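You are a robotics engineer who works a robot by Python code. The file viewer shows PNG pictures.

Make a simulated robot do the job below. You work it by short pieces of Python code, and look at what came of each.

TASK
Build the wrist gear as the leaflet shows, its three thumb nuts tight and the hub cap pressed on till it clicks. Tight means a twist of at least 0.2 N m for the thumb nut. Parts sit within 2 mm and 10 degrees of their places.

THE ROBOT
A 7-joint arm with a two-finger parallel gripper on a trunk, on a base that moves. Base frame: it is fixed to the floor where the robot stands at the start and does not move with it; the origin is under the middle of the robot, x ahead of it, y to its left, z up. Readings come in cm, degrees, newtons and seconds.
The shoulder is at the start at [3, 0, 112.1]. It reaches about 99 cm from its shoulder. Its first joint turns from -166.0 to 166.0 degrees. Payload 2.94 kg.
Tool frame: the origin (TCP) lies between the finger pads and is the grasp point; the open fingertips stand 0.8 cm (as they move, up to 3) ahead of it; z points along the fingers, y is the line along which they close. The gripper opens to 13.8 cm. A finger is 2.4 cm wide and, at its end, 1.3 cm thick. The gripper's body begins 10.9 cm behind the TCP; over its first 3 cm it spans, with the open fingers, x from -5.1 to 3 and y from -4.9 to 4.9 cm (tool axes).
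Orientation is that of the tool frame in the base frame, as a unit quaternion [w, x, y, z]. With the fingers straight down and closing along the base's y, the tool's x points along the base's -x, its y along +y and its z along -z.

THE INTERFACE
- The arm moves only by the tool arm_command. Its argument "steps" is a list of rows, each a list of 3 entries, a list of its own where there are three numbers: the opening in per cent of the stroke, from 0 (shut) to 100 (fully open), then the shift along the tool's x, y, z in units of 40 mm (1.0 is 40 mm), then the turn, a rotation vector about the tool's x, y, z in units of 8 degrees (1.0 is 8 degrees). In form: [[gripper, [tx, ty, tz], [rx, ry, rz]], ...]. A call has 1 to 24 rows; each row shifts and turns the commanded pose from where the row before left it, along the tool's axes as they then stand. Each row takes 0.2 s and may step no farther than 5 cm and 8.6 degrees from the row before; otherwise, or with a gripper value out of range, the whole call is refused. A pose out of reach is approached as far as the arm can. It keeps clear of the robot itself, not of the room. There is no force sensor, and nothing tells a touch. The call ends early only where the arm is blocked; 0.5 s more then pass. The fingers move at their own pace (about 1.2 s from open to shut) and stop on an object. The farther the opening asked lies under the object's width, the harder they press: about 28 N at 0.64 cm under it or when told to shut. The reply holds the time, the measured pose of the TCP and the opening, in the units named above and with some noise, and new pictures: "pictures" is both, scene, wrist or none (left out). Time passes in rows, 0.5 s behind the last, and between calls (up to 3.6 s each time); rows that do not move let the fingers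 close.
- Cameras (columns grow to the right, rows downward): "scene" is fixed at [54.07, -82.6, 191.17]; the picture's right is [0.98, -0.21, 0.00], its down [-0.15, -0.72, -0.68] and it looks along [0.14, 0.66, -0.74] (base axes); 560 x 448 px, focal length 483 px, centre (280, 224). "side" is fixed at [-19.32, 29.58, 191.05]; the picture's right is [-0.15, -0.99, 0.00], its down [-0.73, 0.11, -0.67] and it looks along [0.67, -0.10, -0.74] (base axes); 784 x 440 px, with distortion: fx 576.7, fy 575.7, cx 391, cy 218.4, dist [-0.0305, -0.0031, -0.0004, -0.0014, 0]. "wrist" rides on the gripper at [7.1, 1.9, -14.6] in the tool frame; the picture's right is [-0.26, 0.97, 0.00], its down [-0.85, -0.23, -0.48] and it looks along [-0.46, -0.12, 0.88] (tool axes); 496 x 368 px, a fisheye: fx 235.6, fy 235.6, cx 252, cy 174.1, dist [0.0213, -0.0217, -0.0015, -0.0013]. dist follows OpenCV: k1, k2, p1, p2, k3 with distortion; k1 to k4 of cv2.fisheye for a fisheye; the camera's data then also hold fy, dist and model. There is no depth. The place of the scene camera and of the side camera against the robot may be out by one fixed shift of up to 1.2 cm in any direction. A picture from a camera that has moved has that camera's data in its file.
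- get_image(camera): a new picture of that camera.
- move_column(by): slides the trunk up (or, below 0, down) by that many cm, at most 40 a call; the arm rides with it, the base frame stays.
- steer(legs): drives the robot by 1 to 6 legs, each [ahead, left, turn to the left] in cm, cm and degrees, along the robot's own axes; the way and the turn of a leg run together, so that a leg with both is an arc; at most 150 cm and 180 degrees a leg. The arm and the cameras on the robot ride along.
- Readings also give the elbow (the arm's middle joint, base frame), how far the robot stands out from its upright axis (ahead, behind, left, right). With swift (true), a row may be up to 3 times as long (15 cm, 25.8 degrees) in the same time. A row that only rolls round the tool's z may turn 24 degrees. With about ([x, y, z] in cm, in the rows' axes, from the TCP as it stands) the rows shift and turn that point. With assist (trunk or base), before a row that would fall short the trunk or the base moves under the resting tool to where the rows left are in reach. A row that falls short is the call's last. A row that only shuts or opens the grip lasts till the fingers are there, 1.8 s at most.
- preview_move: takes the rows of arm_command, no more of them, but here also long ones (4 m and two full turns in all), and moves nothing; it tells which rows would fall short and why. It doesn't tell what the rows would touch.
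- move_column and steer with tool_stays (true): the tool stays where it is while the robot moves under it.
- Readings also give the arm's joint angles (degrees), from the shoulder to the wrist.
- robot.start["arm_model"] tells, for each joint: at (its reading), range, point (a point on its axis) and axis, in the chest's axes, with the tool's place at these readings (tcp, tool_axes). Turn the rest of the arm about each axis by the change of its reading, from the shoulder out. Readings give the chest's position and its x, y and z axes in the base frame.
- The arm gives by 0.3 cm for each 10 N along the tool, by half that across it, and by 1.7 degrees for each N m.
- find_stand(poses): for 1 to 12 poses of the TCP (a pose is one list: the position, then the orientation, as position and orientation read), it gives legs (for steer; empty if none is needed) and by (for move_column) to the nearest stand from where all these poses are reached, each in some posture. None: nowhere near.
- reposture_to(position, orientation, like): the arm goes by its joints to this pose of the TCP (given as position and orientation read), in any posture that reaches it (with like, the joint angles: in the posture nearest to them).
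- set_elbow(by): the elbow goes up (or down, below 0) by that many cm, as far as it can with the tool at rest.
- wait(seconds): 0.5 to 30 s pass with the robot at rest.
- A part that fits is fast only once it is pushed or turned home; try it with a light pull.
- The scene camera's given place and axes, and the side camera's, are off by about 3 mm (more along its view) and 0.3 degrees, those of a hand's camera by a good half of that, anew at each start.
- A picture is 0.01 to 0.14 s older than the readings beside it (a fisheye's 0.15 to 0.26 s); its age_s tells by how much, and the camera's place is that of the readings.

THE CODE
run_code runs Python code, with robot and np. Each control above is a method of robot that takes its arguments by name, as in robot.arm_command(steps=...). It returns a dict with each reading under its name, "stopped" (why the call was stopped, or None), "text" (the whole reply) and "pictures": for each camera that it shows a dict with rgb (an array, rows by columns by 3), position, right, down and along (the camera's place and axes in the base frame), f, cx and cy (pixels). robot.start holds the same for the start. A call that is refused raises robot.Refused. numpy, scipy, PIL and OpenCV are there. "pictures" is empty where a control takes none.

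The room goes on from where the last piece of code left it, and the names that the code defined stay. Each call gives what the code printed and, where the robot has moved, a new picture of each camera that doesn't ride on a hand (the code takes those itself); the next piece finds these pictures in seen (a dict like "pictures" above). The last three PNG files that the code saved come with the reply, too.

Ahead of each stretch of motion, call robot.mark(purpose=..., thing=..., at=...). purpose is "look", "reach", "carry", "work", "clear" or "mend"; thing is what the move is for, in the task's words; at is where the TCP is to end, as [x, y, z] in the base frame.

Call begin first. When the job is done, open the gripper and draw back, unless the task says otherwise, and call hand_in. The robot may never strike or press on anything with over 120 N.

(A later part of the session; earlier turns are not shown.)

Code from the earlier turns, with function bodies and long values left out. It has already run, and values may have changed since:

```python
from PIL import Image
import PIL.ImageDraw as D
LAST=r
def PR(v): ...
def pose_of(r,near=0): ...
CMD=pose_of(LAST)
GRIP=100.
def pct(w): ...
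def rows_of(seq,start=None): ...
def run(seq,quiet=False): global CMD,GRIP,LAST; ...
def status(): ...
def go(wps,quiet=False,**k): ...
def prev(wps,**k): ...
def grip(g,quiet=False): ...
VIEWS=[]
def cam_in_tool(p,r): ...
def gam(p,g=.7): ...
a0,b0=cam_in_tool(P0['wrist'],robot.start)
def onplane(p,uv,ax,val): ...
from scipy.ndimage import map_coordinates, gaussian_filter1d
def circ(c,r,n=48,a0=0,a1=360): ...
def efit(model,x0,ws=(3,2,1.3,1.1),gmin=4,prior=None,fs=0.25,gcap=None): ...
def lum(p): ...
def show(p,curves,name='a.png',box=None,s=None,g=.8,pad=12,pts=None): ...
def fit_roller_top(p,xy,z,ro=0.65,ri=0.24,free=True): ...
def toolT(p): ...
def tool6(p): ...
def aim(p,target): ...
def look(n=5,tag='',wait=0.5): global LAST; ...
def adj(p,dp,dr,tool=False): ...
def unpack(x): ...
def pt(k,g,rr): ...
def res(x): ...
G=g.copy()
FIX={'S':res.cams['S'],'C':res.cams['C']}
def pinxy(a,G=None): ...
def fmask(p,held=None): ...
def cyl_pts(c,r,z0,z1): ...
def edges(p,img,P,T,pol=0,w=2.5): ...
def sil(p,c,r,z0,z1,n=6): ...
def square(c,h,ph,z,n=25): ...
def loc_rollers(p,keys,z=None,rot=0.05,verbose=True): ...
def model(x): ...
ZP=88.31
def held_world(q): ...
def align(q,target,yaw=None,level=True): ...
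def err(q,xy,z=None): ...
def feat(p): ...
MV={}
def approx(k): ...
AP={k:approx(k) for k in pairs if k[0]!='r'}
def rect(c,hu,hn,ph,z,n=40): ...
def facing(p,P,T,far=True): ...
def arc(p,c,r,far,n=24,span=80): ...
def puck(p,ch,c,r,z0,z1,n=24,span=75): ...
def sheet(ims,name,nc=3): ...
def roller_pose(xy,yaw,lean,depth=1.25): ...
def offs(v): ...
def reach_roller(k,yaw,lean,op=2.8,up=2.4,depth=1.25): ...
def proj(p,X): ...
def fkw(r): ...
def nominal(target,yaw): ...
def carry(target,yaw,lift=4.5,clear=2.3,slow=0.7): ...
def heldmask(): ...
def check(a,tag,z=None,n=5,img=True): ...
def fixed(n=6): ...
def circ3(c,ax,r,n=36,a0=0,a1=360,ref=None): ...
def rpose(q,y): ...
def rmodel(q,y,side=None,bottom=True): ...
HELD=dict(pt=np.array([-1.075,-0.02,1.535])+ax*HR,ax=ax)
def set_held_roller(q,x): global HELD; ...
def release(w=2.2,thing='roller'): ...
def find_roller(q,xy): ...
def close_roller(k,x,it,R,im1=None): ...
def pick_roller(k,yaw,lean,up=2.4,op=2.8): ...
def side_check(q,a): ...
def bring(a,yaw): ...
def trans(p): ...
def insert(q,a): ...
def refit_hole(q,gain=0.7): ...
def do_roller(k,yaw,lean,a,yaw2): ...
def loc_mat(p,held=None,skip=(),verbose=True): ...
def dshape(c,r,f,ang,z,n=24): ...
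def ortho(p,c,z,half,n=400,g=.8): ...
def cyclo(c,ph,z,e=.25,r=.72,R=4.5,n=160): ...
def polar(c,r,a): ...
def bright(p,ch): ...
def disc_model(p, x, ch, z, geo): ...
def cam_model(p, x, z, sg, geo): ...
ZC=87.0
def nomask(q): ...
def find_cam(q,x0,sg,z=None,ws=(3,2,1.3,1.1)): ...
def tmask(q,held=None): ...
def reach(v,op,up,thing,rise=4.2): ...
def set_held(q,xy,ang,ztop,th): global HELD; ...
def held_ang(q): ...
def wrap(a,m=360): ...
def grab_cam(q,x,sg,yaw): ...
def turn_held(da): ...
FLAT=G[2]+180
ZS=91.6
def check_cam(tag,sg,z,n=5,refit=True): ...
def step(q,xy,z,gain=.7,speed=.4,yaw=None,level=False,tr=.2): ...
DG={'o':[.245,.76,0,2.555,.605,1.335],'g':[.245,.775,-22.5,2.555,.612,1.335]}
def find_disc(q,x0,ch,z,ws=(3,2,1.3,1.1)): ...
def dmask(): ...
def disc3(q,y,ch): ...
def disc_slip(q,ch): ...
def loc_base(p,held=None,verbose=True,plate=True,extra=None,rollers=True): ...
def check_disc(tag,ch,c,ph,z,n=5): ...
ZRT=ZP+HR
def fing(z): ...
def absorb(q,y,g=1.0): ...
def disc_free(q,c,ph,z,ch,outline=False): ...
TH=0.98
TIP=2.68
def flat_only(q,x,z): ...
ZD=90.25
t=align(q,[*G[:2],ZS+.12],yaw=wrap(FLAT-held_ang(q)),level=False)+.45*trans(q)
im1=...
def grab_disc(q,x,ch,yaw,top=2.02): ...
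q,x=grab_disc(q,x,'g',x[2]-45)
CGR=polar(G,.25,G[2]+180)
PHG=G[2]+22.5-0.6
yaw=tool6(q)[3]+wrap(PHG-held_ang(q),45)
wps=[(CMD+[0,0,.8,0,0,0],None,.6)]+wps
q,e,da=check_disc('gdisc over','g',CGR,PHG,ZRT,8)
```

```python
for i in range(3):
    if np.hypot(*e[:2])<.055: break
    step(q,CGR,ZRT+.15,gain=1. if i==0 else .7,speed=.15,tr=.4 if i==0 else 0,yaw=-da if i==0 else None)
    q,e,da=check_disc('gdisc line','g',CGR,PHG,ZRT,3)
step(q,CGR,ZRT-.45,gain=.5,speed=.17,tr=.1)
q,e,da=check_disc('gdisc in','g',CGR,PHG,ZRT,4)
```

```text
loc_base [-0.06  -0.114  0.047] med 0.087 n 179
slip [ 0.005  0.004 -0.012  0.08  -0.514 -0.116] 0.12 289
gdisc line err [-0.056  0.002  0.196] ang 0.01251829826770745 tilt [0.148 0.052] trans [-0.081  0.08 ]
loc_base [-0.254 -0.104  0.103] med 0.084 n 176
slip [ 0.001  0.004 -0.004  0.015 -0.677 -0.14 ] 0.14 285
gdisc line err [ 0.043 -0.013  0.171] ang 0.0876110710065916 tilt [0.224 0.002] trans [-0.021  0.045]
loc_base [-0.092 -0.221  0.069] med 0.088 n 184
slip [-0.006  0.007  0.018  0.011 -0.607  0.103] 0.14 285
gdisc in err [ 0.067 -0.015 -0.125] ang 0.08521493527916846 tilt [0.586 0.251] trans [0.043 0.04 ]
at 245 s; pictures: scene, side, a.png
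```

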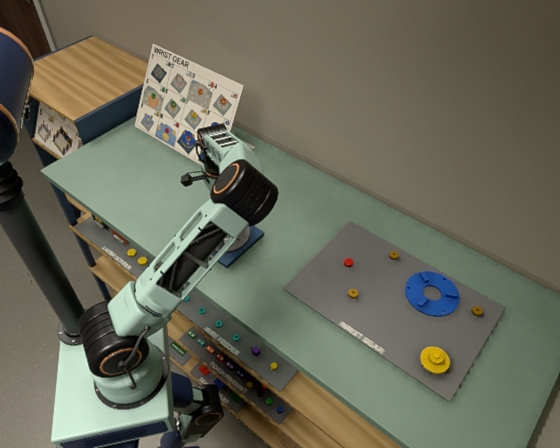

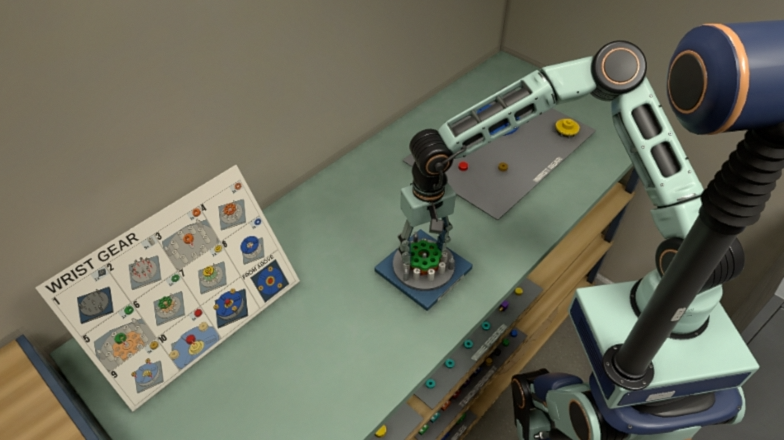

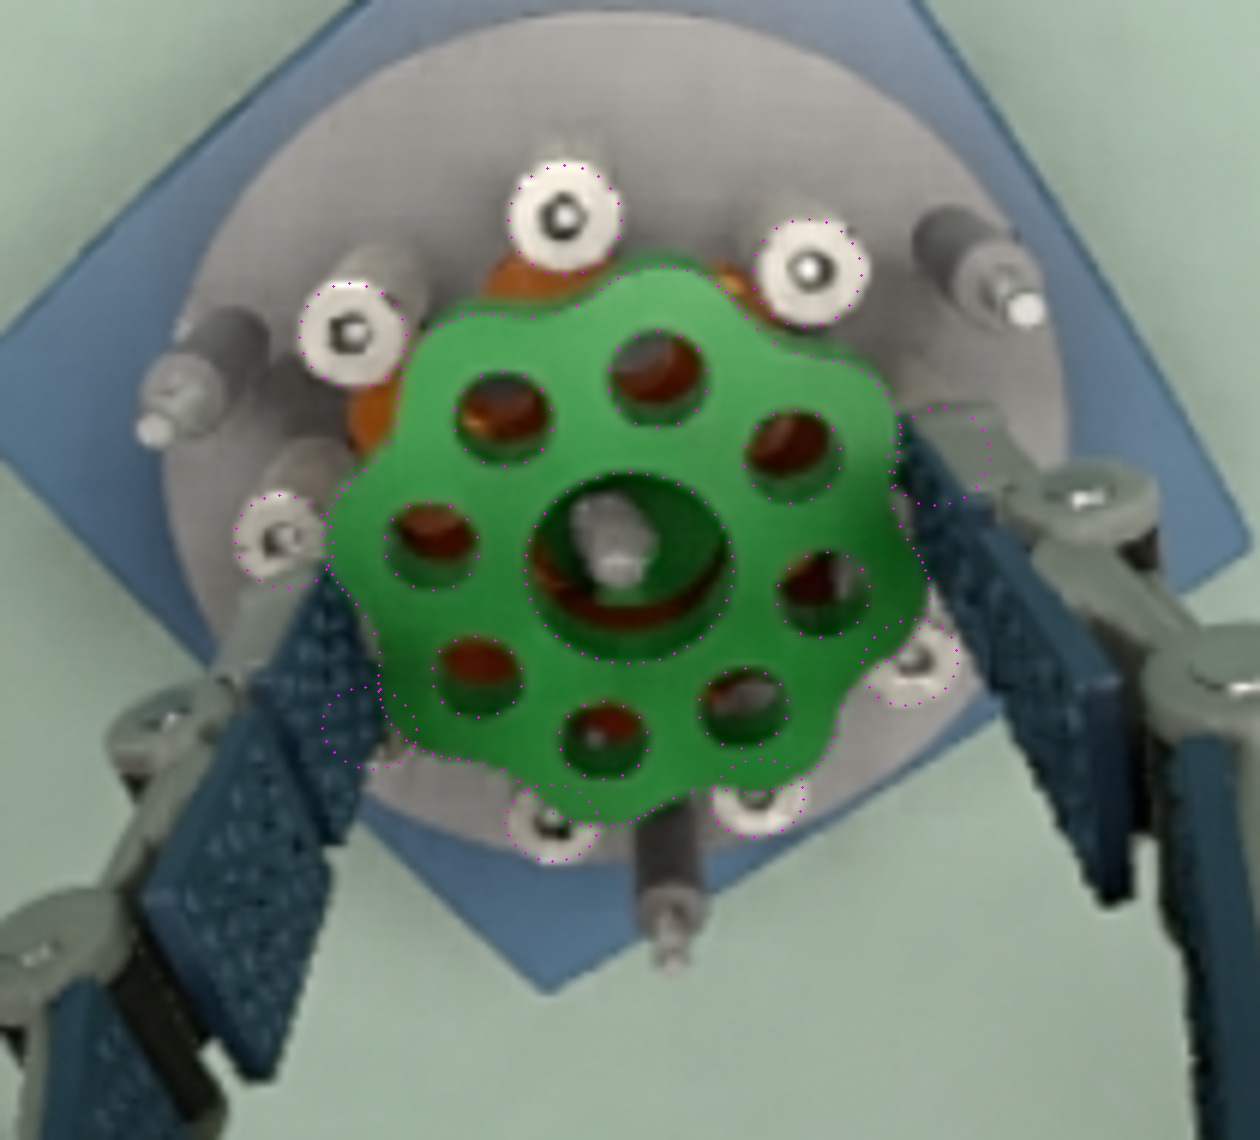

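```python
go([(CMD+[-.11,.02,.04,0,0,0],None,.05)],quiet=True)
q,e,da=check_disc('gdisc slid','g',CGR,PHG,ZRT,4)
```

```text
loc_base [-0.089 -0.222  0.073] med 0.075 n 182
slip [-0.004  0.004  0.013  0.052 -0.507  0.026] 0.14 287
gdisc slid err [ 0.048  0.001 -0.13 ] ang -0.012131429092519852 tilt [0.68  0.215] trans [ 0.104 -0.006]
at 246 s; pictures: scene, side, a.png
```

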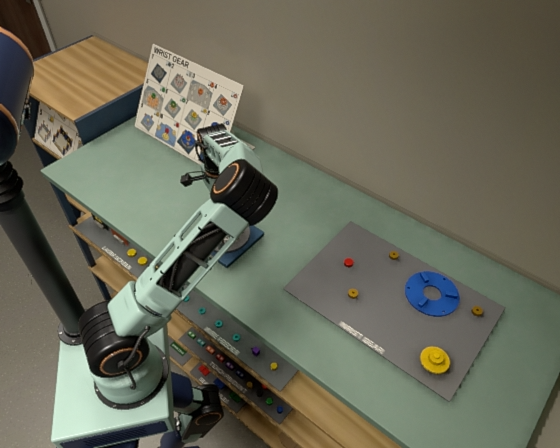

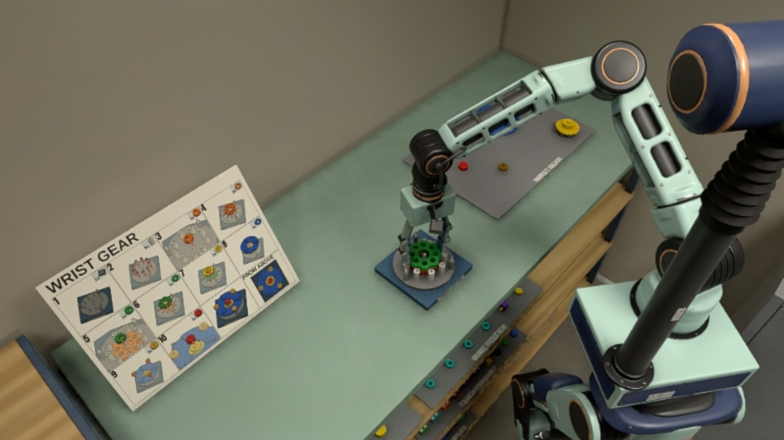

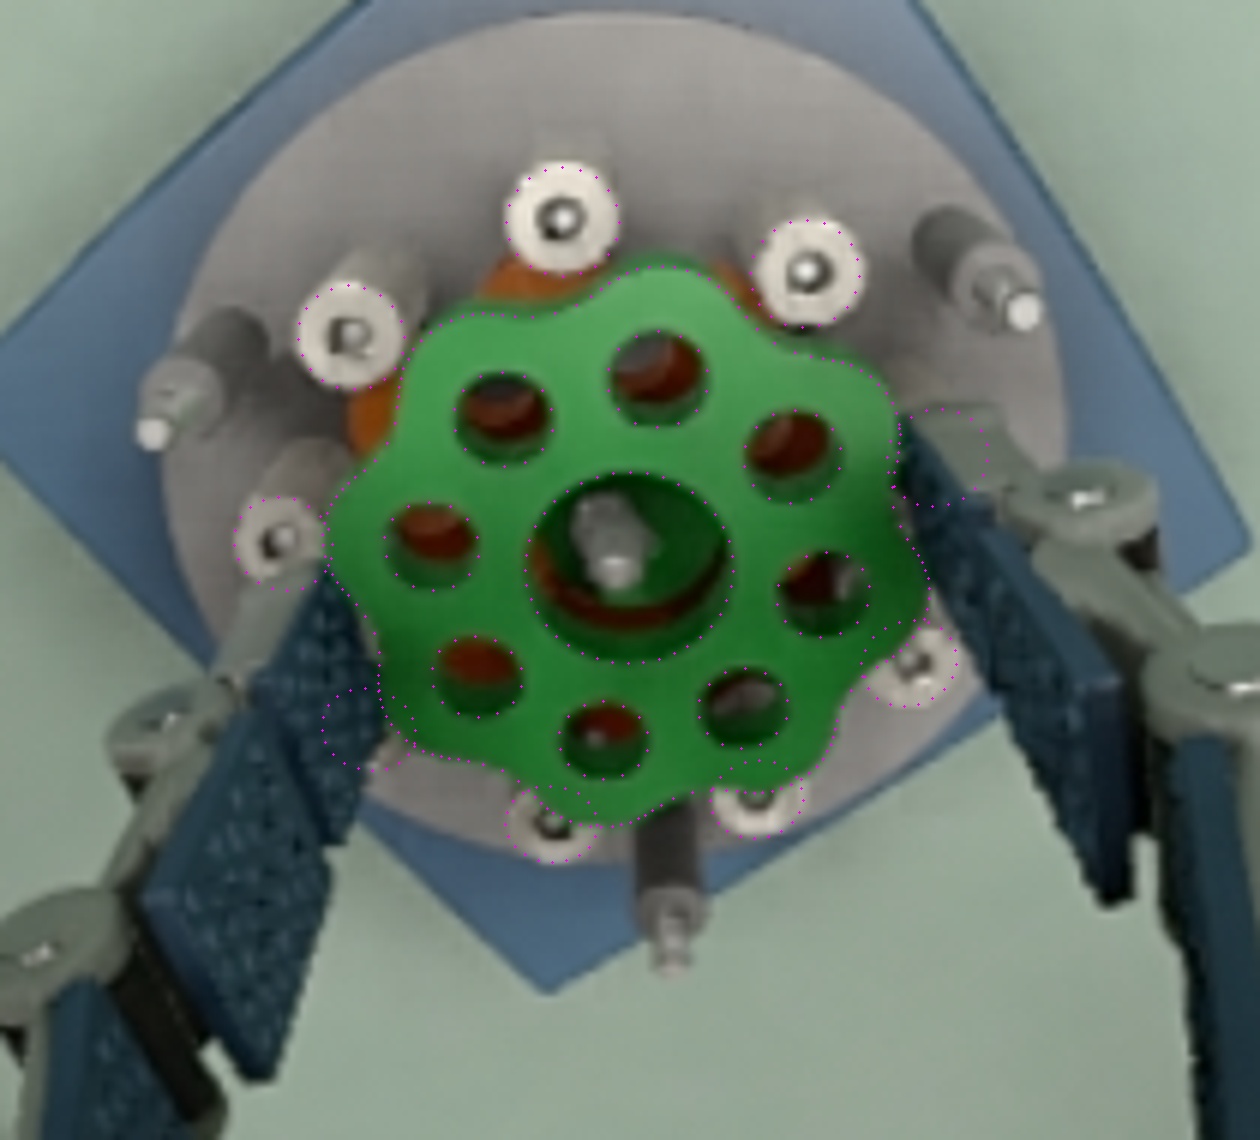

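```python
robot.mark(purpose='mend',thing='green disc',at=[*map(float,CMD[:3]+[0,0,.4])])
go([(CMD+[0,0,.42,0,0,0],None,.2)],quiet=True)
q,e,da=check_disc('gdisc eased','g',CGR,PHG,ZRT,5)
VD=loc_base([v for v in VIEWS if v['tag']=='odisc dropped'][0],verbose=False)
def roller_at(p,a,z,free=False):
    p=nomask(p); c=pinxy(a)
    x,e_,n=efit(lambda x:[(p,p['L'],*circ([x[0],x[1],z],x[2],36),1)],[*c,.7],ws=(2,1.3,1.1),gmin=8); t=np.radians(G[2]+a); d=x[:2]-c
    return np.array([d@[np.cos(t),np.sin(t)],d@[-np.sin(t),np.cos(t)],x[2],e_,n])
for a in range(0,360,40):
    print(a,'after orange',roller_at(VD,a,ZRT) if a not in(80,280) else '','now',roller_at(q,a,ZRT) if a in(200,240,280,320) else '')
```

```text
loc_base [-0.084 -0.149  0.016] med 0.095 n 194
slip [-0.001  0.004  0.003  0.068 -0.511  0.002] 0.12 291
gdisc eased err [-0.09  -0.083 -0.054] ang 0.0071621923525384545 tilt [ 0.08  -0.012] trans [-0.055  0.013]
0 after orange [ 0.009 -0.019  0.68   0.173 36.   ] now 
40 after orange [-0.     0.055  0.702  0.125 36.   ] now 
80 after orange  now 
120 after orange [ 0.072  0.009  0.689  0.102 36.   ] now 
160 after orange [ 0.001 -0.009  0.701  0.165 36.   ] now 
200 after orange [ 0.043 -0.061  0.682  0.178 36.   ] now [ 0.064 -0.049  0.695  0.149 36.   ]
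240 after orange [ 0.017 -0.002  0.683  0.17  36.   ] now [ 0.057 -0.011  0.682  0.142 35.   ]
280 after orange  now [ 0.046  0.01   0.689  0.193 36.   ]
320 after orange [-0.008 -0.034  0.68   0.14  36.   ] now [ 0.076 -0.033  0.639  0.175 27.   ]
at 248 s; pictures: scene, side, a.png
```

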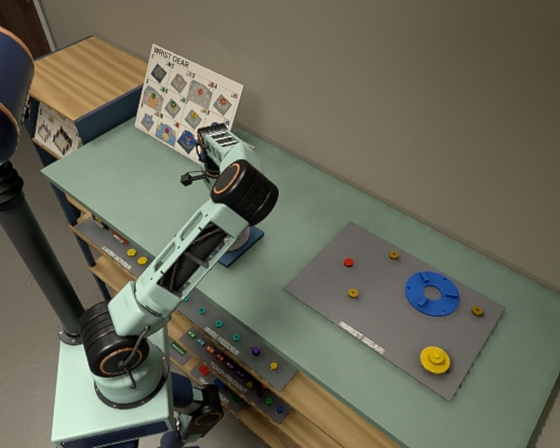

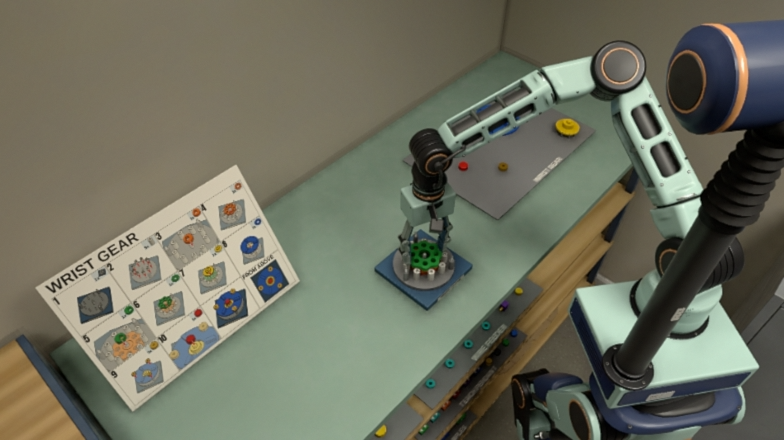

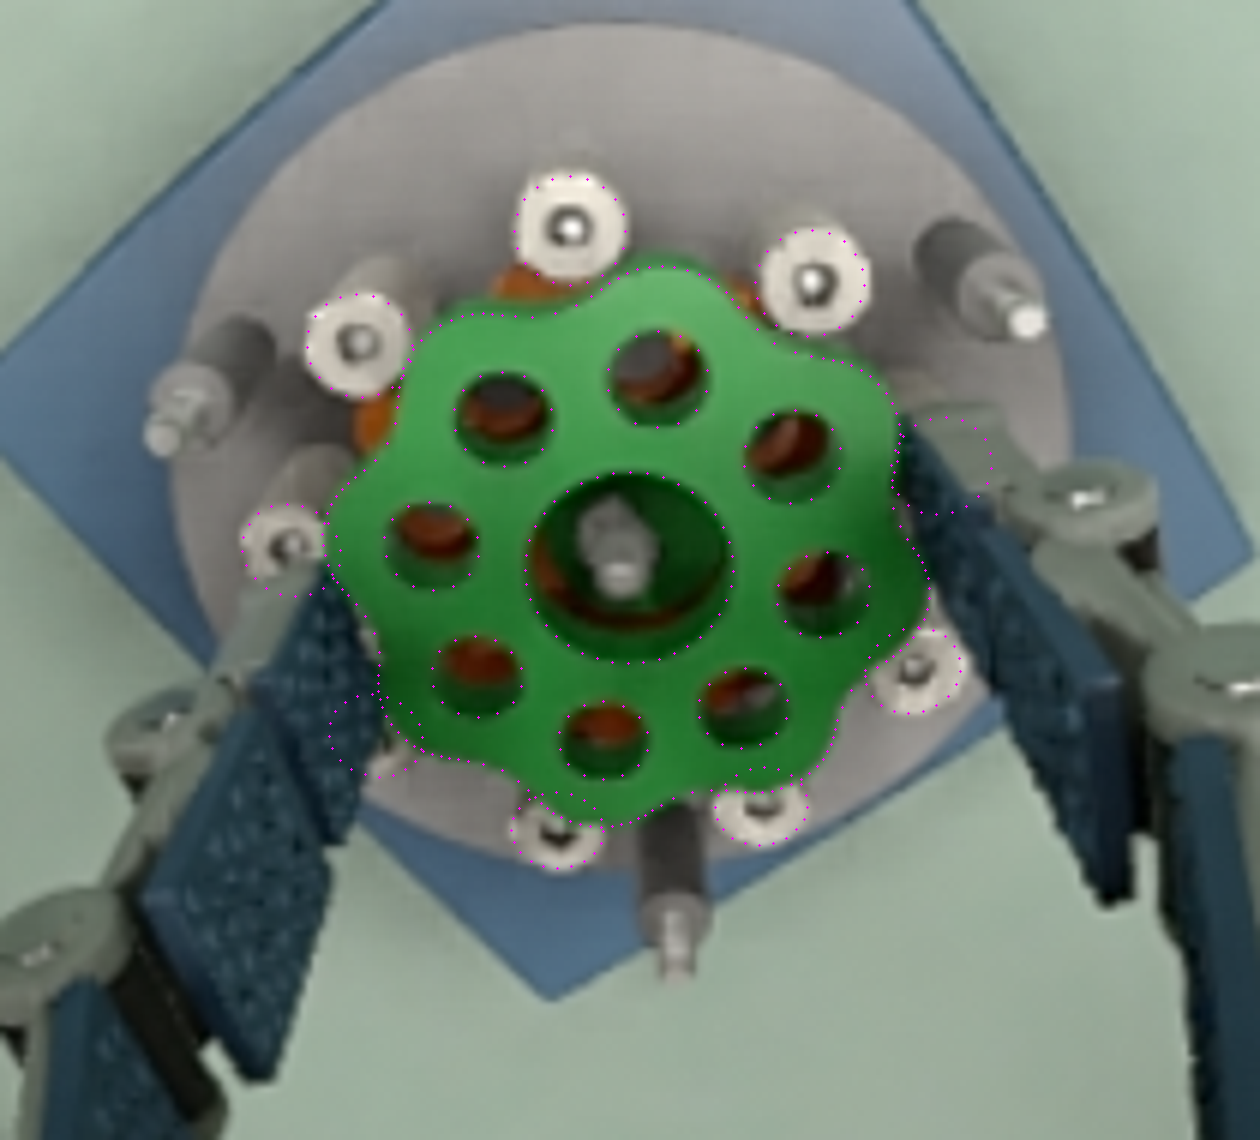

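```python
robot.mark(purpose='carry',thing='green disc',at=[*map(float,CMD[:3]-[0,0,.36])])
go([(CMD+[.02,.04,-.36,0,0,0],None,.1)],quiet=True)
q,e,da=check_disc('gdisc in2','g',CGR,PHG,ZRT,4)
```

```text
loc_base [0.004 0.006 0.062] med 0.092 n 196
slip [ 0.004  0.004 -0.008  0.042 -0.562 -0.228] 0.13 289
gdisc in2 err [ 0.058 -0.009 -0.357] ang 0.07048118178207119 tilt [0.082 0.058] trans [0.108 0.009]
at 249 s; pictures: scene, side, a.png
```

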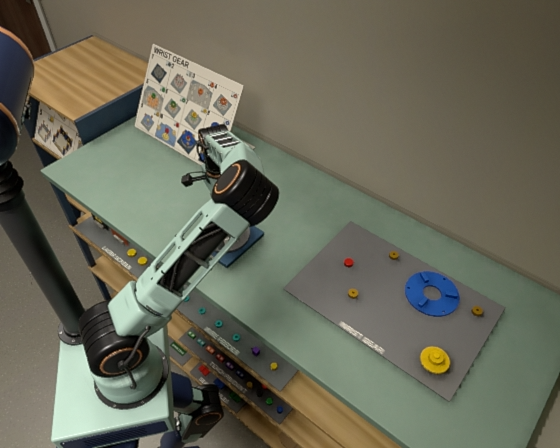

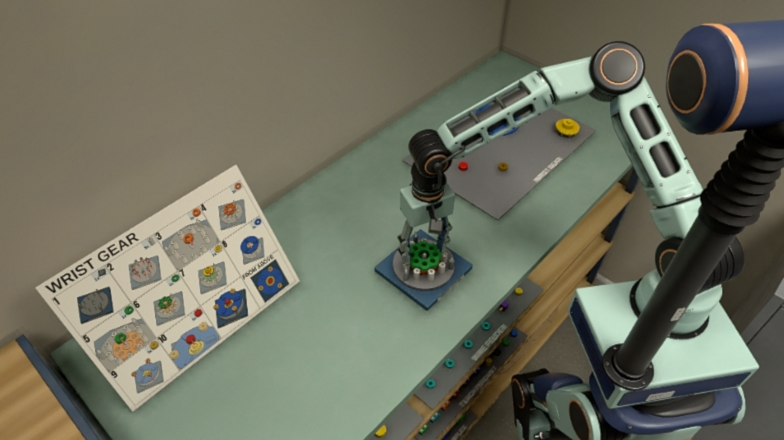

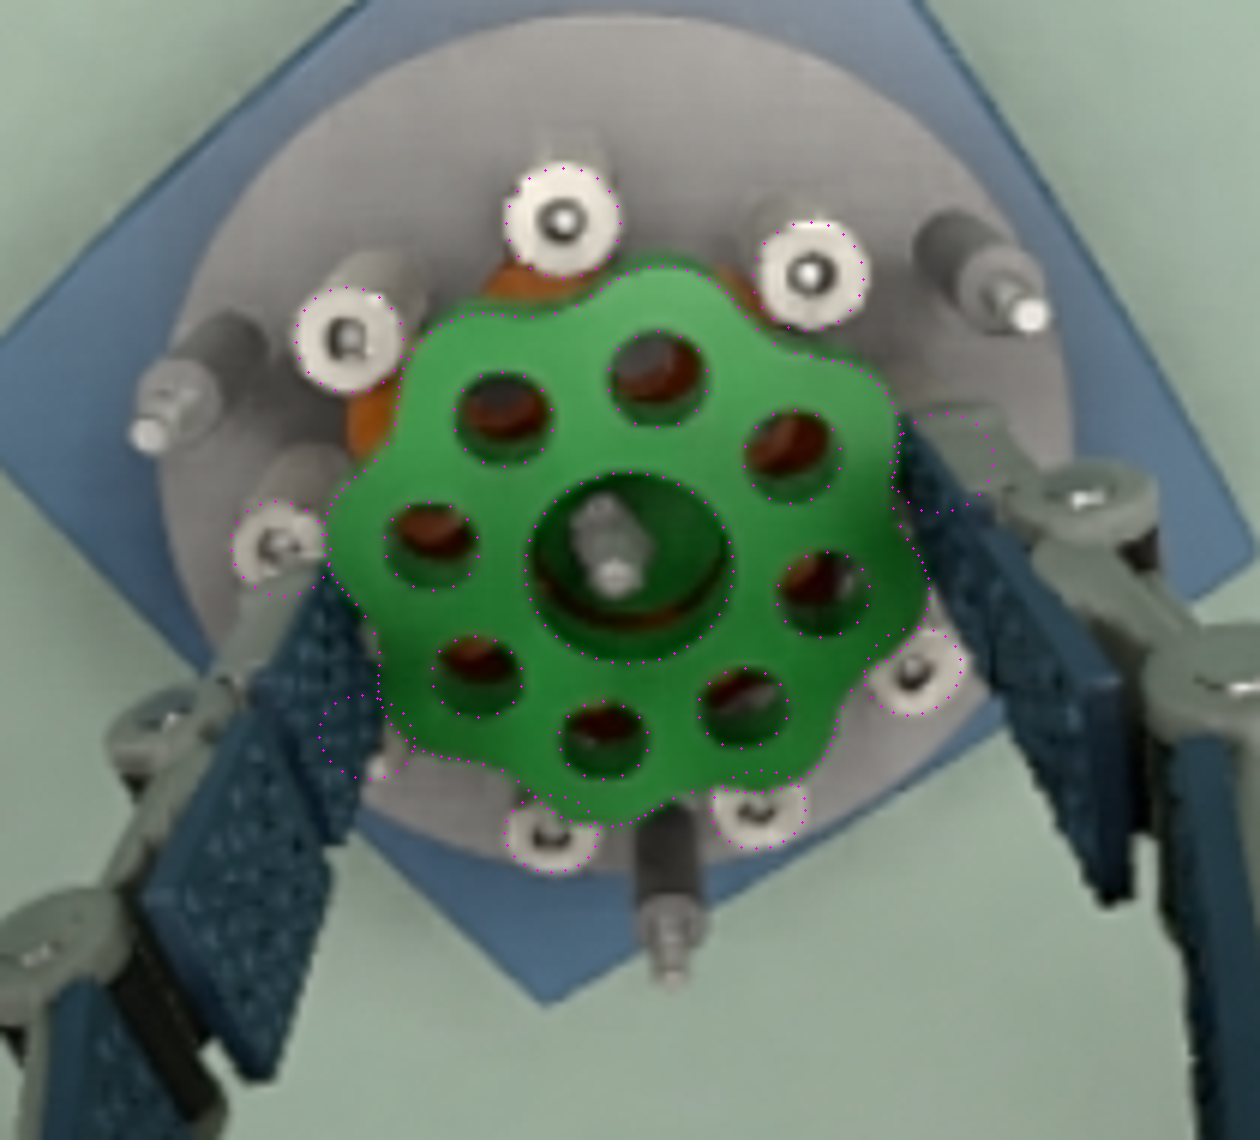

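```python
go([(CMD+[-.04,0,-.12,0,0,0],None,.1)],quiet=True)
release(8.3,'green disc')
V=look(8,'gdisc dropped'); q=loc_base(V); QGD=q
y,e,n=disc_free(q,CGR,G[2]+22.5,ZP+2.0,'g',True); print(y,e,n); YG=y
show(q,[m[2] for m in disc_model(q,[*CGR,G[2]+22.5],'g',ZP+2.0,DG['g'])],box=(160,60,350,230),s=7)
```

```text
loc_base [-0.13  -0.083 -0.016] med 0.089 n 199
[ 0.023  0.053 -0.011 -0.027 -0.219  0.236] 0.10735413193104057 298
at 251 s; pictures: scene, side, a.png
```

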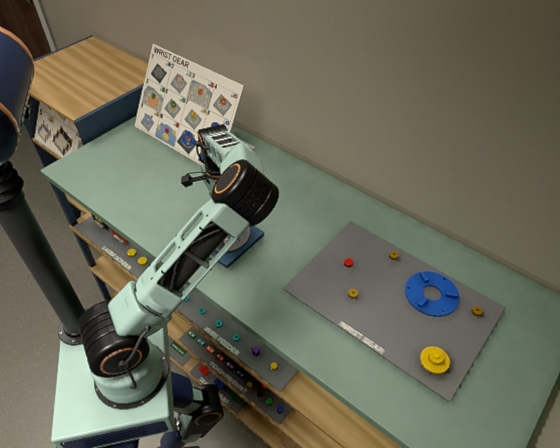

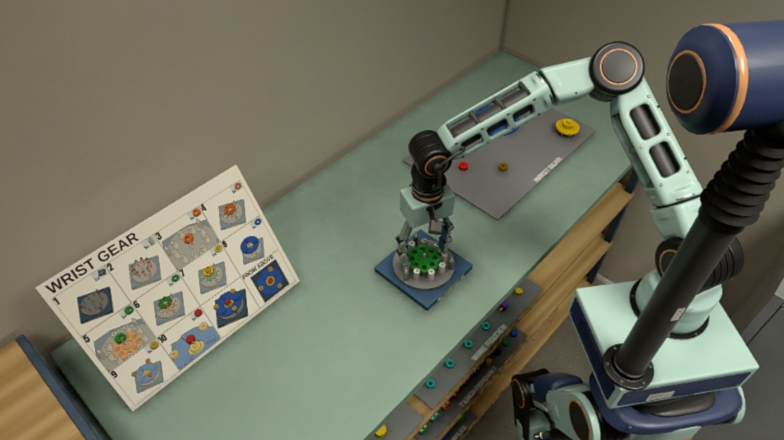

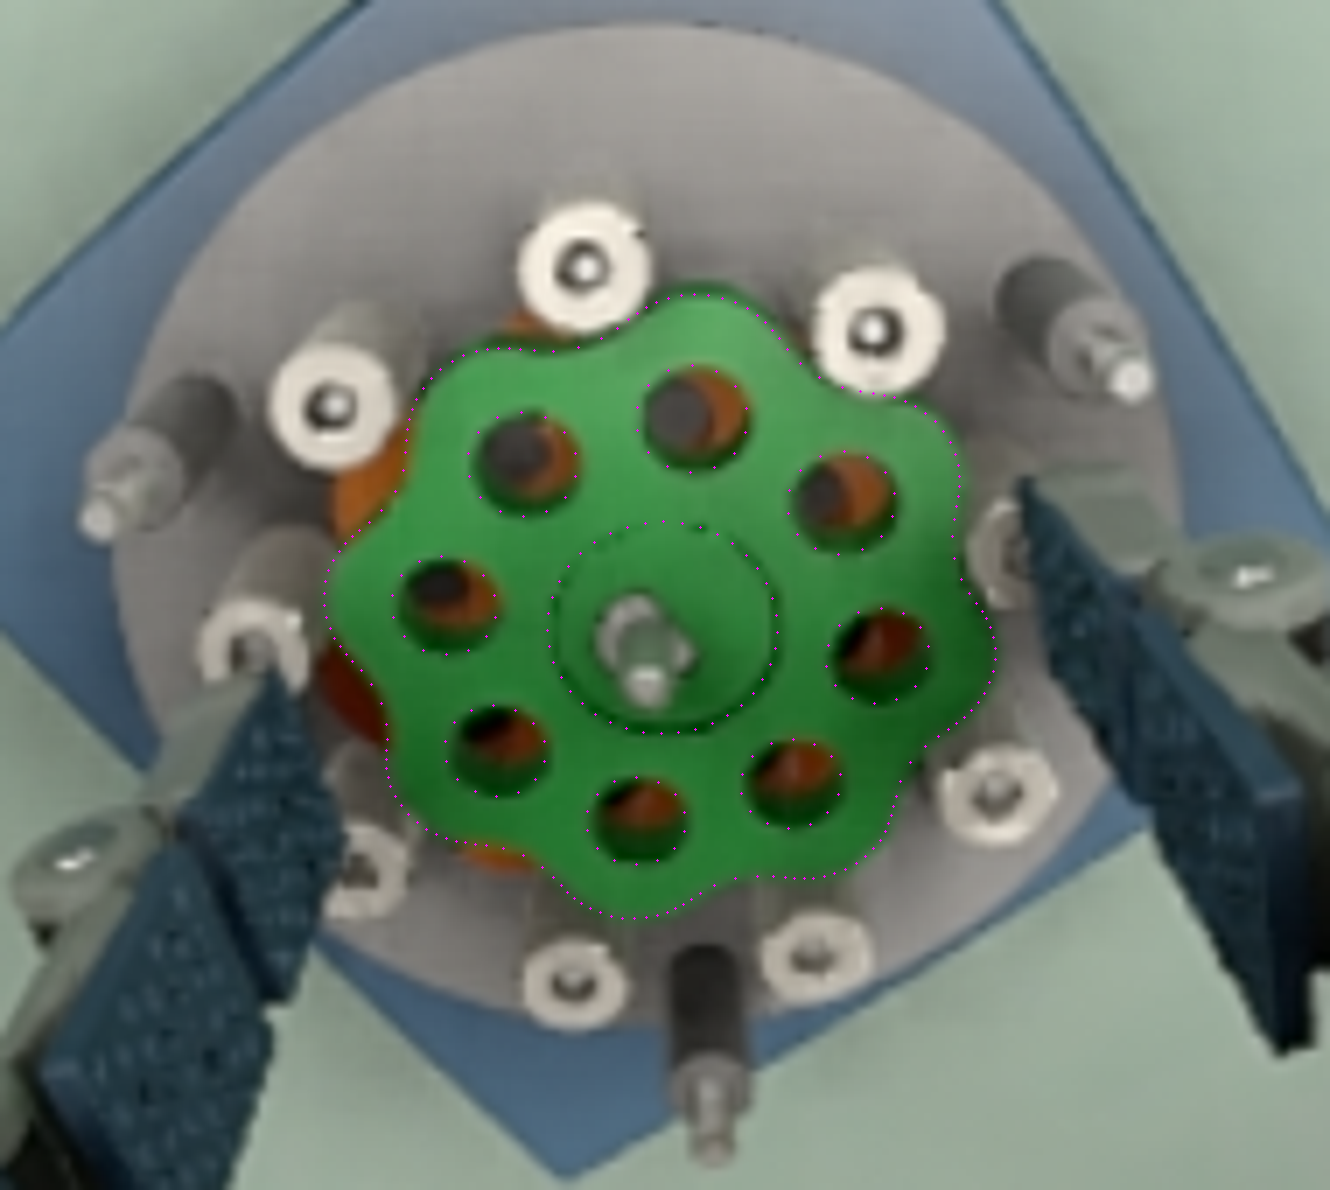

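```python
HV={}
for t in ('r3 high','r3 mend2','r3 held','r9 hover','r8 hover','r8 grasp','r7 hover','r7 grasp','r6 hover','r6 grasp','odisc hover','gdisc hover','disc held'):
    v=[v for v in VIEWS if v['tag']==t][-1]; p=loc_mat(v,verbose=False); u=proj(p,[*AP['hub'][:2],87.8])[0]
    print(t,u,np.linalg.norm(p['position']-AP['hub']))
    if 0<u[0]<496 and 0<u[1]<300: HV[t]=p
HV['S']=FIX['S']; HV['C']=FIX['C']
ims=[]
for t,p in HV.items():
    u=proj(p,[*AP['hub'][:2],87.8])[0].astype(int); h=int(4.3*p['f']/np.linalg.norm(p['position']-AP['hub'])*(1.15 if p.get('model')=='fisheye' else 1))
    im=show(p,[],None,box=(u[0]-h,u[1]-h,u[0]+h,u[1]+h),s=8,g=.6).resize((400,400),Image.LANCZOS); D.Draw(im).text((3,3),t,fill='red'); ims.append(im)
sheet(ims,'a.png',4)
```

```text
r3 high [ 33.433 142.973] 44.771818590579905
r3 mend2 [ 28.031 165.22 ] 36.359596621095065
r3 held [ 22.365 180.702] 33.44477029497301
r9 hover [-49.988 -49.987] 16.01882256957546
r8 hover [169.098 127.91 ] 18.99343500948249
r8 grasp [160.91  139.044] 16.889247365744602
r7 hover [209.674 207.31 ] 22.343978122170146
r7 grasp [208.146 221.822] 20.541481223701428
r6 hover [186.977 197.451] 22.124685708312487
r6 grasp [183.768 208.594] 20.299345488396845
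odisc hover [115.156 280.273] 36.02407864478897
gdisc hover [170.696 261.362] 27.483190898643347
disc held [167.293 269.752] 26.512032398814092
at 251 s; pictures: a.png
```

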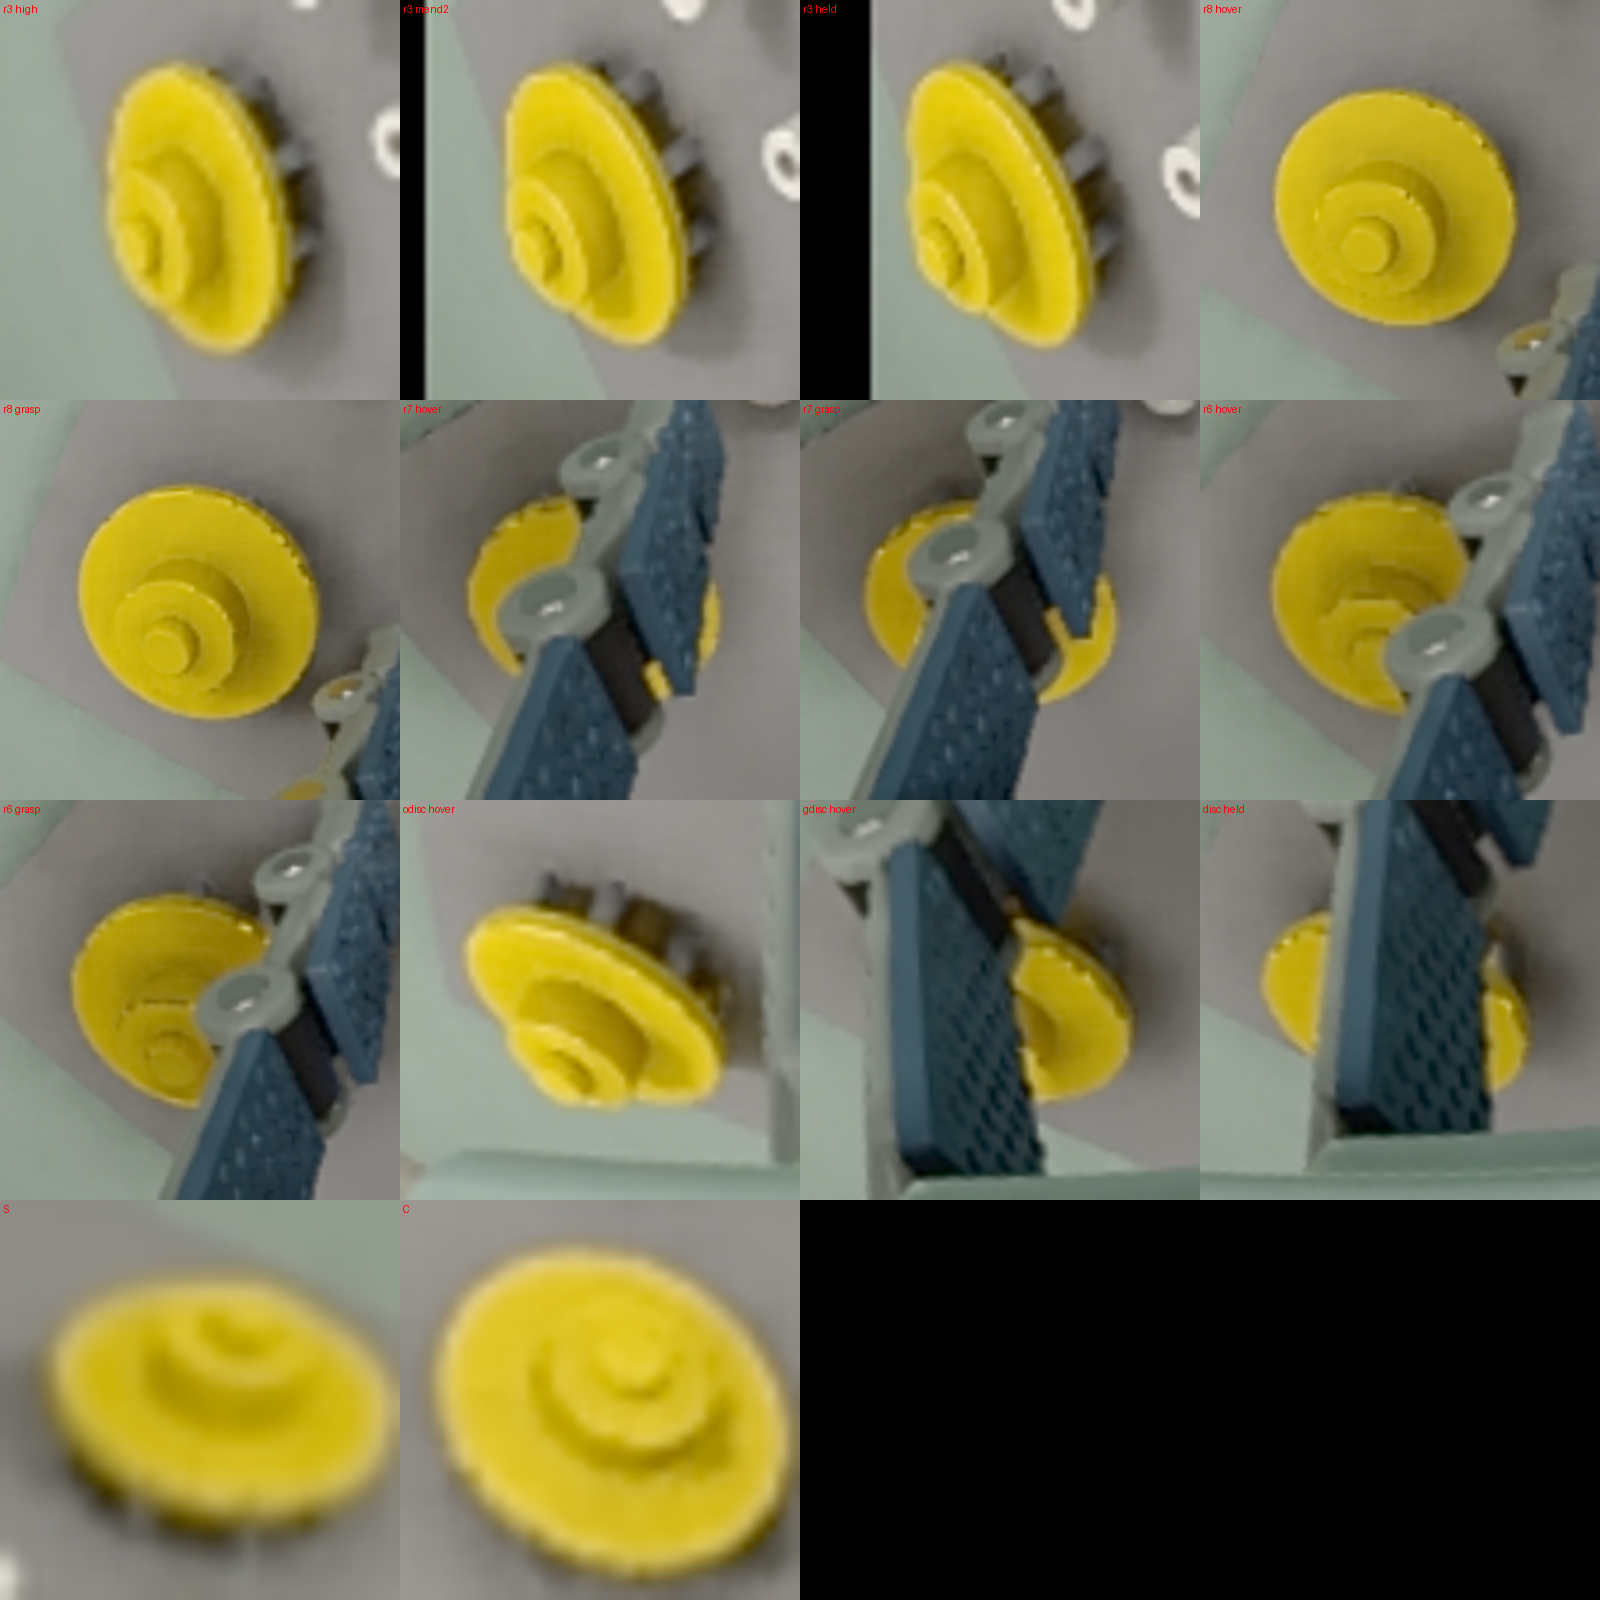

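```python
HV['r3 grasp']=MV['VG0']; HV['r3 held']=MV['VH0']; HV['r3 mend2']=MV['V2']; HV['r3 high']=MV['VA']
for t in ('r2 hover','r2 grasp','r2 held','r1 hover','ocam hover','gcam hover','disc grasp'):
    for j,v in enumerate([v for v in VIEWS if v['tag']==t]):
        u=proj(v,[*AP['hub'][:2],87.8])[0]; print(t,j,u)
HV['odisc grasp']=loc_mat([v for v in VIEWS if v['tag']=='disc grasp'][0],verbose=False)
HV['odisc held']=loc_mat([v for v in VIEWS if v['tag']=='disc held'][0],verbose=False)
HV['odisc lifted']=loc_mat([v for v in VIEWS if v['tag']=='odisc lifted'][0],verbose=False)
keys=['r8 hover','r8 grasp','r3 held','r3 mend2','odisc hover']
def hub_model(p,c,g_):
    p=nomask(p); Rf,zf,zb,Rb,zB,Rn,zn=g_
    return [(p,p['Y'],*arc(p,[*c,zf],Rf,True,30,85),1),(p,p['Y'],*arc(p,[*c,zb],Rf,False,30,80),1)]
x,e,n=efit(lambda x:sum([hub_model(HV[k],x[:2],[*x[2:5],0,0,0,0]) for k in keys],[]),[101.3,-38.15,3.2,88.4,88.0],ws=(4,2.5,1.4,1.1)); print(x,e,n); HX=x
ims=[]
for k in ['r8 grasp','r3 held','odisc hover']:
    p=HV[k]; ims.append(show(p,[circ([*x[:2],x[3]],x[2])[0],circ([*x[:2],x[4]],x[2])[0],circ([*x[:2],x[3]],1.5,30)[0],circ([*x[:2],89.6],1.5,30)[0],circ([*x[:2],90.0],.6,16)[0]],None,pad=8,g=.8).resize((600,600)))
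sheet(ims,'a.png')
```

```text
r2 hover 0 [-23.803 121.748]
r2 grasp 0 [-50.032 -49.871]
r2 held 0 [-31.337 129.061]
r1 hover 0 [-50.033 -49.88 ]
ocam hover 0 [  7.403 203.771]
gcam hover 0 [ 15.825 208.659]
disc grasp 0 [110.651 287.793]
disc grasp 1 [167.885 267.855]
[101.321 -38.416   3.266  88.295  87.75 ] 0.19455007732062224 273
at 251 s; pictures: a.png
```

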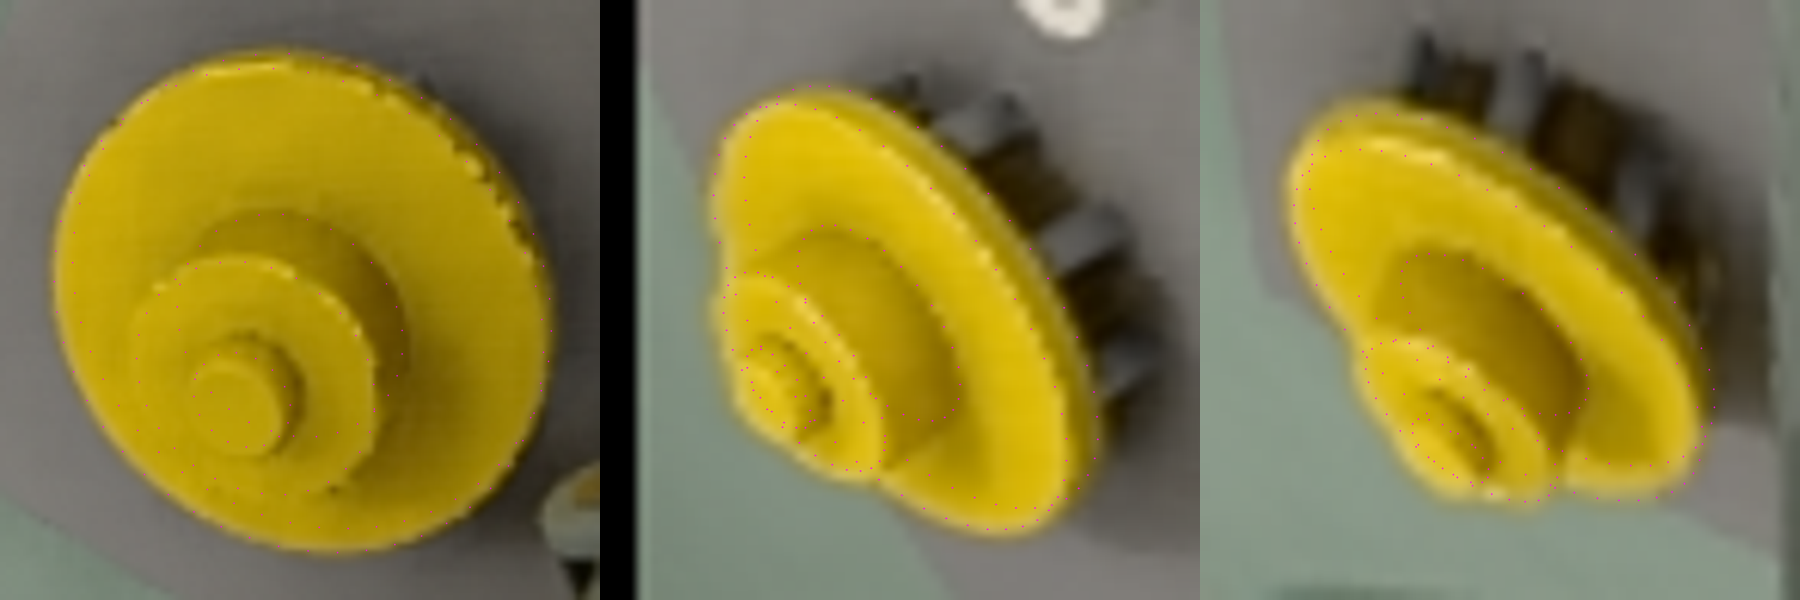

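```python
for t in ('ocam hover','gcam hover'): HV[t]=loc_mat([v for v in VIEWS if v['tag']==t][0],verbose=False)
ims=[]
for k in ['r3 high','r3 mend2','r3 grasp','r3 held','odisc hover','odisc grasp','odisc held','odisc lifted','gcam hover']:
    p=nomask(HV[k]); c,e,n=efit(lambda y:hub_model(p,y,[*HX[2:5],0,0,0,0]),HX[:2],ws=(3,1.5,1.1))
    B=p['rgbf'][...,2]-0.45*p['rgbf'][...,0]; az=np.degrees(np.arctan2(*(p['position'][:2]-c)[::-1]))
    def model(y):
        o=[]
        for j in range(8):
            a=y[0]+45*j
            if abs(wrap(a0+45*j-az))<50: o.append((p,B,*sil(p,polar(c,2.555,a),y[1],86.45,86.95,6),1))
        return o
    sc=[sum(map_coordinates(B,proj(p,[[*polar(c,2.555,a+45*j),z] for z in (86.5,86.7,86.9)])[:,::-1].T,order=1).mean() for j in range(8) if abs(wrap(a+45*j-az))<45) for a in np.arange(45)]
    a0=float(np.argmax(sc)); y,e,n=efit(model,[a0,.32],ws=(2,1.3,1.1),gmin=1.5); print(k,c,'az %.0f'%az,a0,y,'%.2f'%e,n)
    ims.append(show(p,[sil(p,polar(c,2.555,y[0]+45*j),y[1],86.1,87.2)[0] for j in range(8) if abs(wrap(y[0]+45*j-az))<95],None,pad=6,g=.55).resize((450,450)))
sheet(ims,'a.png')
```

```text
r3 high [101.361 -38.481] az 132 42.0 [40.081  0.28 ] 0.19 31
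r3 mend2 [101.349 -38.374] az 137 42.0 [40.806  0.298] 0.14 36
r3 grasp [101.362 -38.384] az 139 42.0 [40.86   0.304] 0.09 24
r3 held [101.367 -38.393] az 139 42.0 [40.971  0.306] 0.04 24
odisc hover [101.184 -38.332] az 114 42.0 [41.713  0.305] 0.11 24
odisc grasp [101.213 -38.376] az 115 40.0 [41.125  0.295] 0.05 24
odisc held [101.205 -38.377] az 115 40.0 [41.015  0.299] 0.08 24
odisc lifted [101.092 -38.302] az 114 41.0 [41.623  0.286] 0.09 24
gcam hover [101.335 -38.476] az 123 41.0 [41.366  0.295] 0.07 24
at 251 s; pictures: a.png
```

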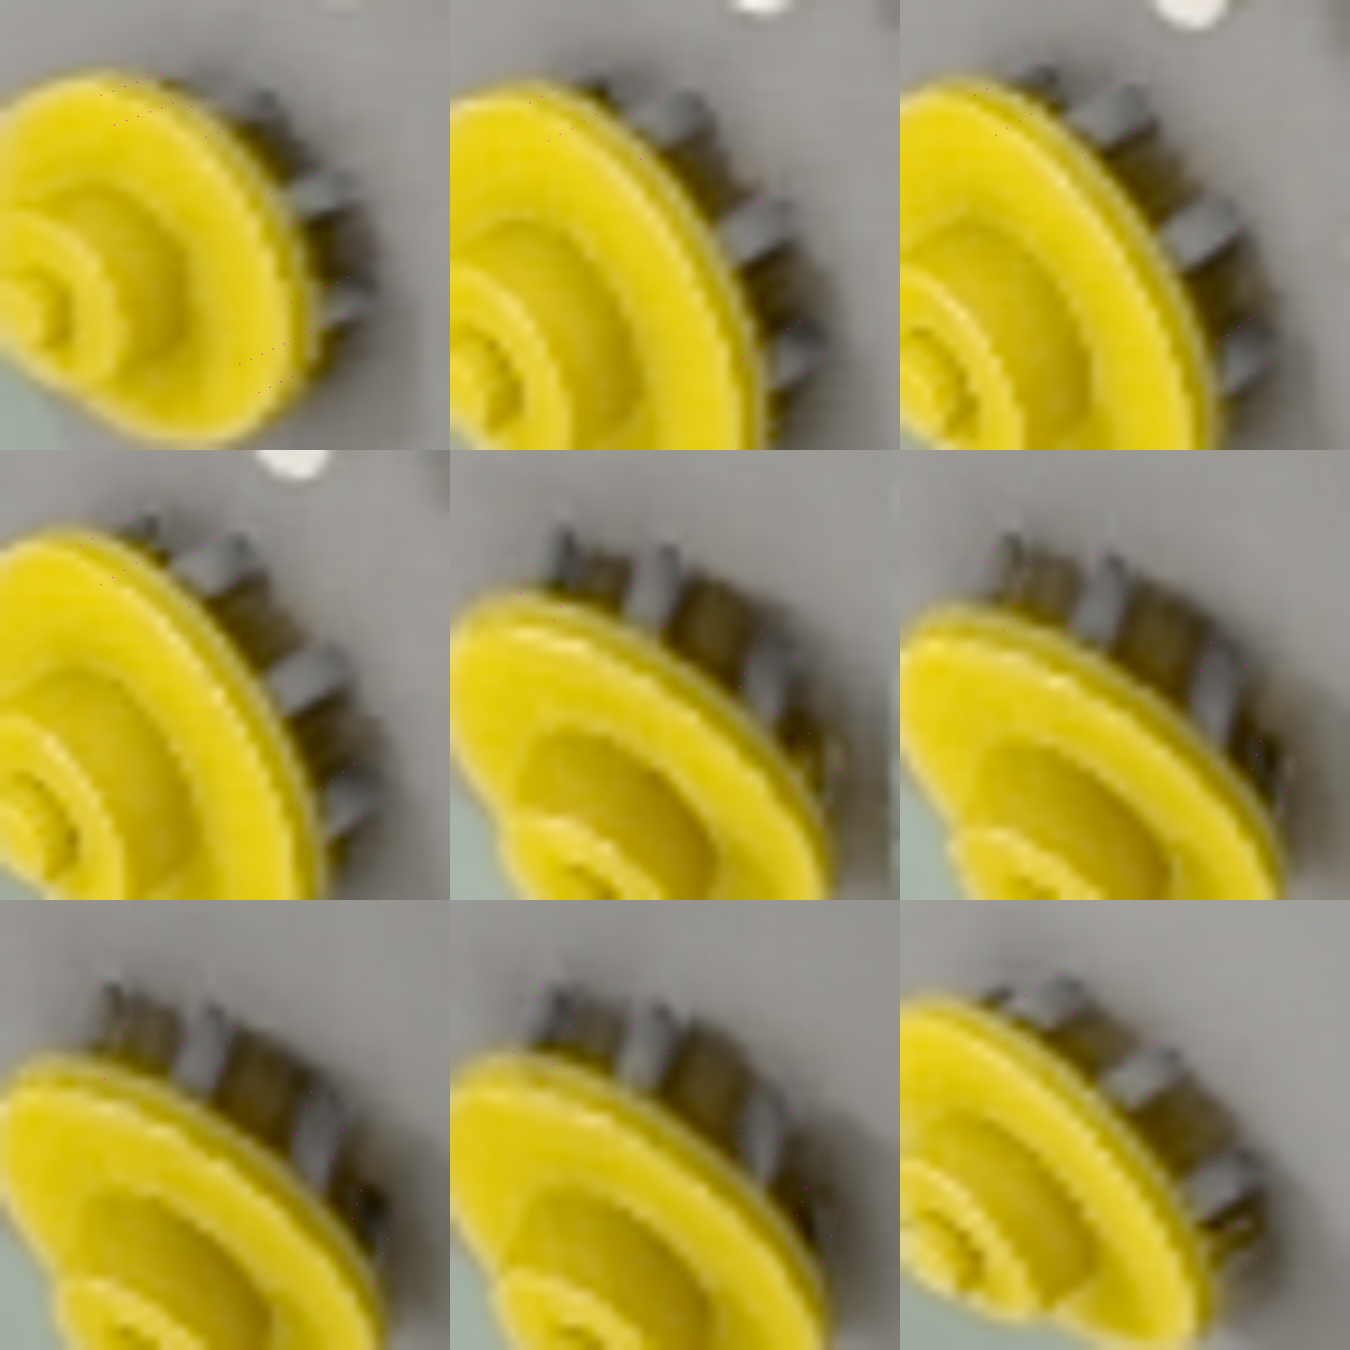

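```python
HUB=dict(Rf=3.27,zf=88.3,zb=87.78,zB=89.55); PHH=41.1
wps=reach(np.r_[HX[:2],88.55+TIP,0,0,0],4.6,2.0,'yellow hub',rise=3.0); prev(wps); go(wps)
def find_hub(q,c,dz=0,ws=(3,2,1.3,1.1),free=False):
    p=tmask(q)
    def model(y):
        z=dz+(y[2] if free else 0)
        return [(p,p['Y'],*arc(p,[y[0],y[1],HUB['zf']+z],HUB['Rf'],True,50,88),1),(p,p['Y'],*arc(p,[y[0],y[1],HUB['zb']+z],HUB['Rf'],False,50,85),1)]
    return efit(model,np.r_[c[:2],0] if free else c[:2],ws=ws)
def hubcurves(c,dz=0): return [circ([*c[:2],HUB['zf']+dz],HUB['Rf'],60)[0],circ([*c[:2],HUB['zb']+dz],HUB['Rf'],60)[0],circ([*c[:2],HUB['zf']+dz],1.5,30)[0],circ([*c[:2],HUB['zB']+dz],1.5,30)[0],circ([*c[:2],90.0+dz],.6,16)[0]]
V=look(6,'hub hover'); q=loc_mat(V); c,e,n=find_hub(q,HX); print(c,e,n,find_hub(q,c,free=True),tool6(q))
show(q,hubcurves(c),box=(190,85,320,215))
```

```text
20 rows; every row is in reach
t 255.2 meas [101.25  -38.61   93.3     0.115  -0.114   0.115] err [-0.271 -0.094 -0.148  0.115 -0.114  0.115] w 4.57 q [26.8, 70.7, 62.4, 48.6, 122.8, -83.7, -164.5] chest [31.53, -32.52, 112.16]
loc_mat [-0.164 -0.064 -0.14 ] med 0.166 n 175
[101.312 -38.378] 0.1170992786938751 74 (array([101.303, -38.376,   0.024]), 0.1250299095155118, 74) [101.123 -38.251  93.177  -0.116   0.237   0.027]
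at 256 s; pictures: scene, side, a.png
```

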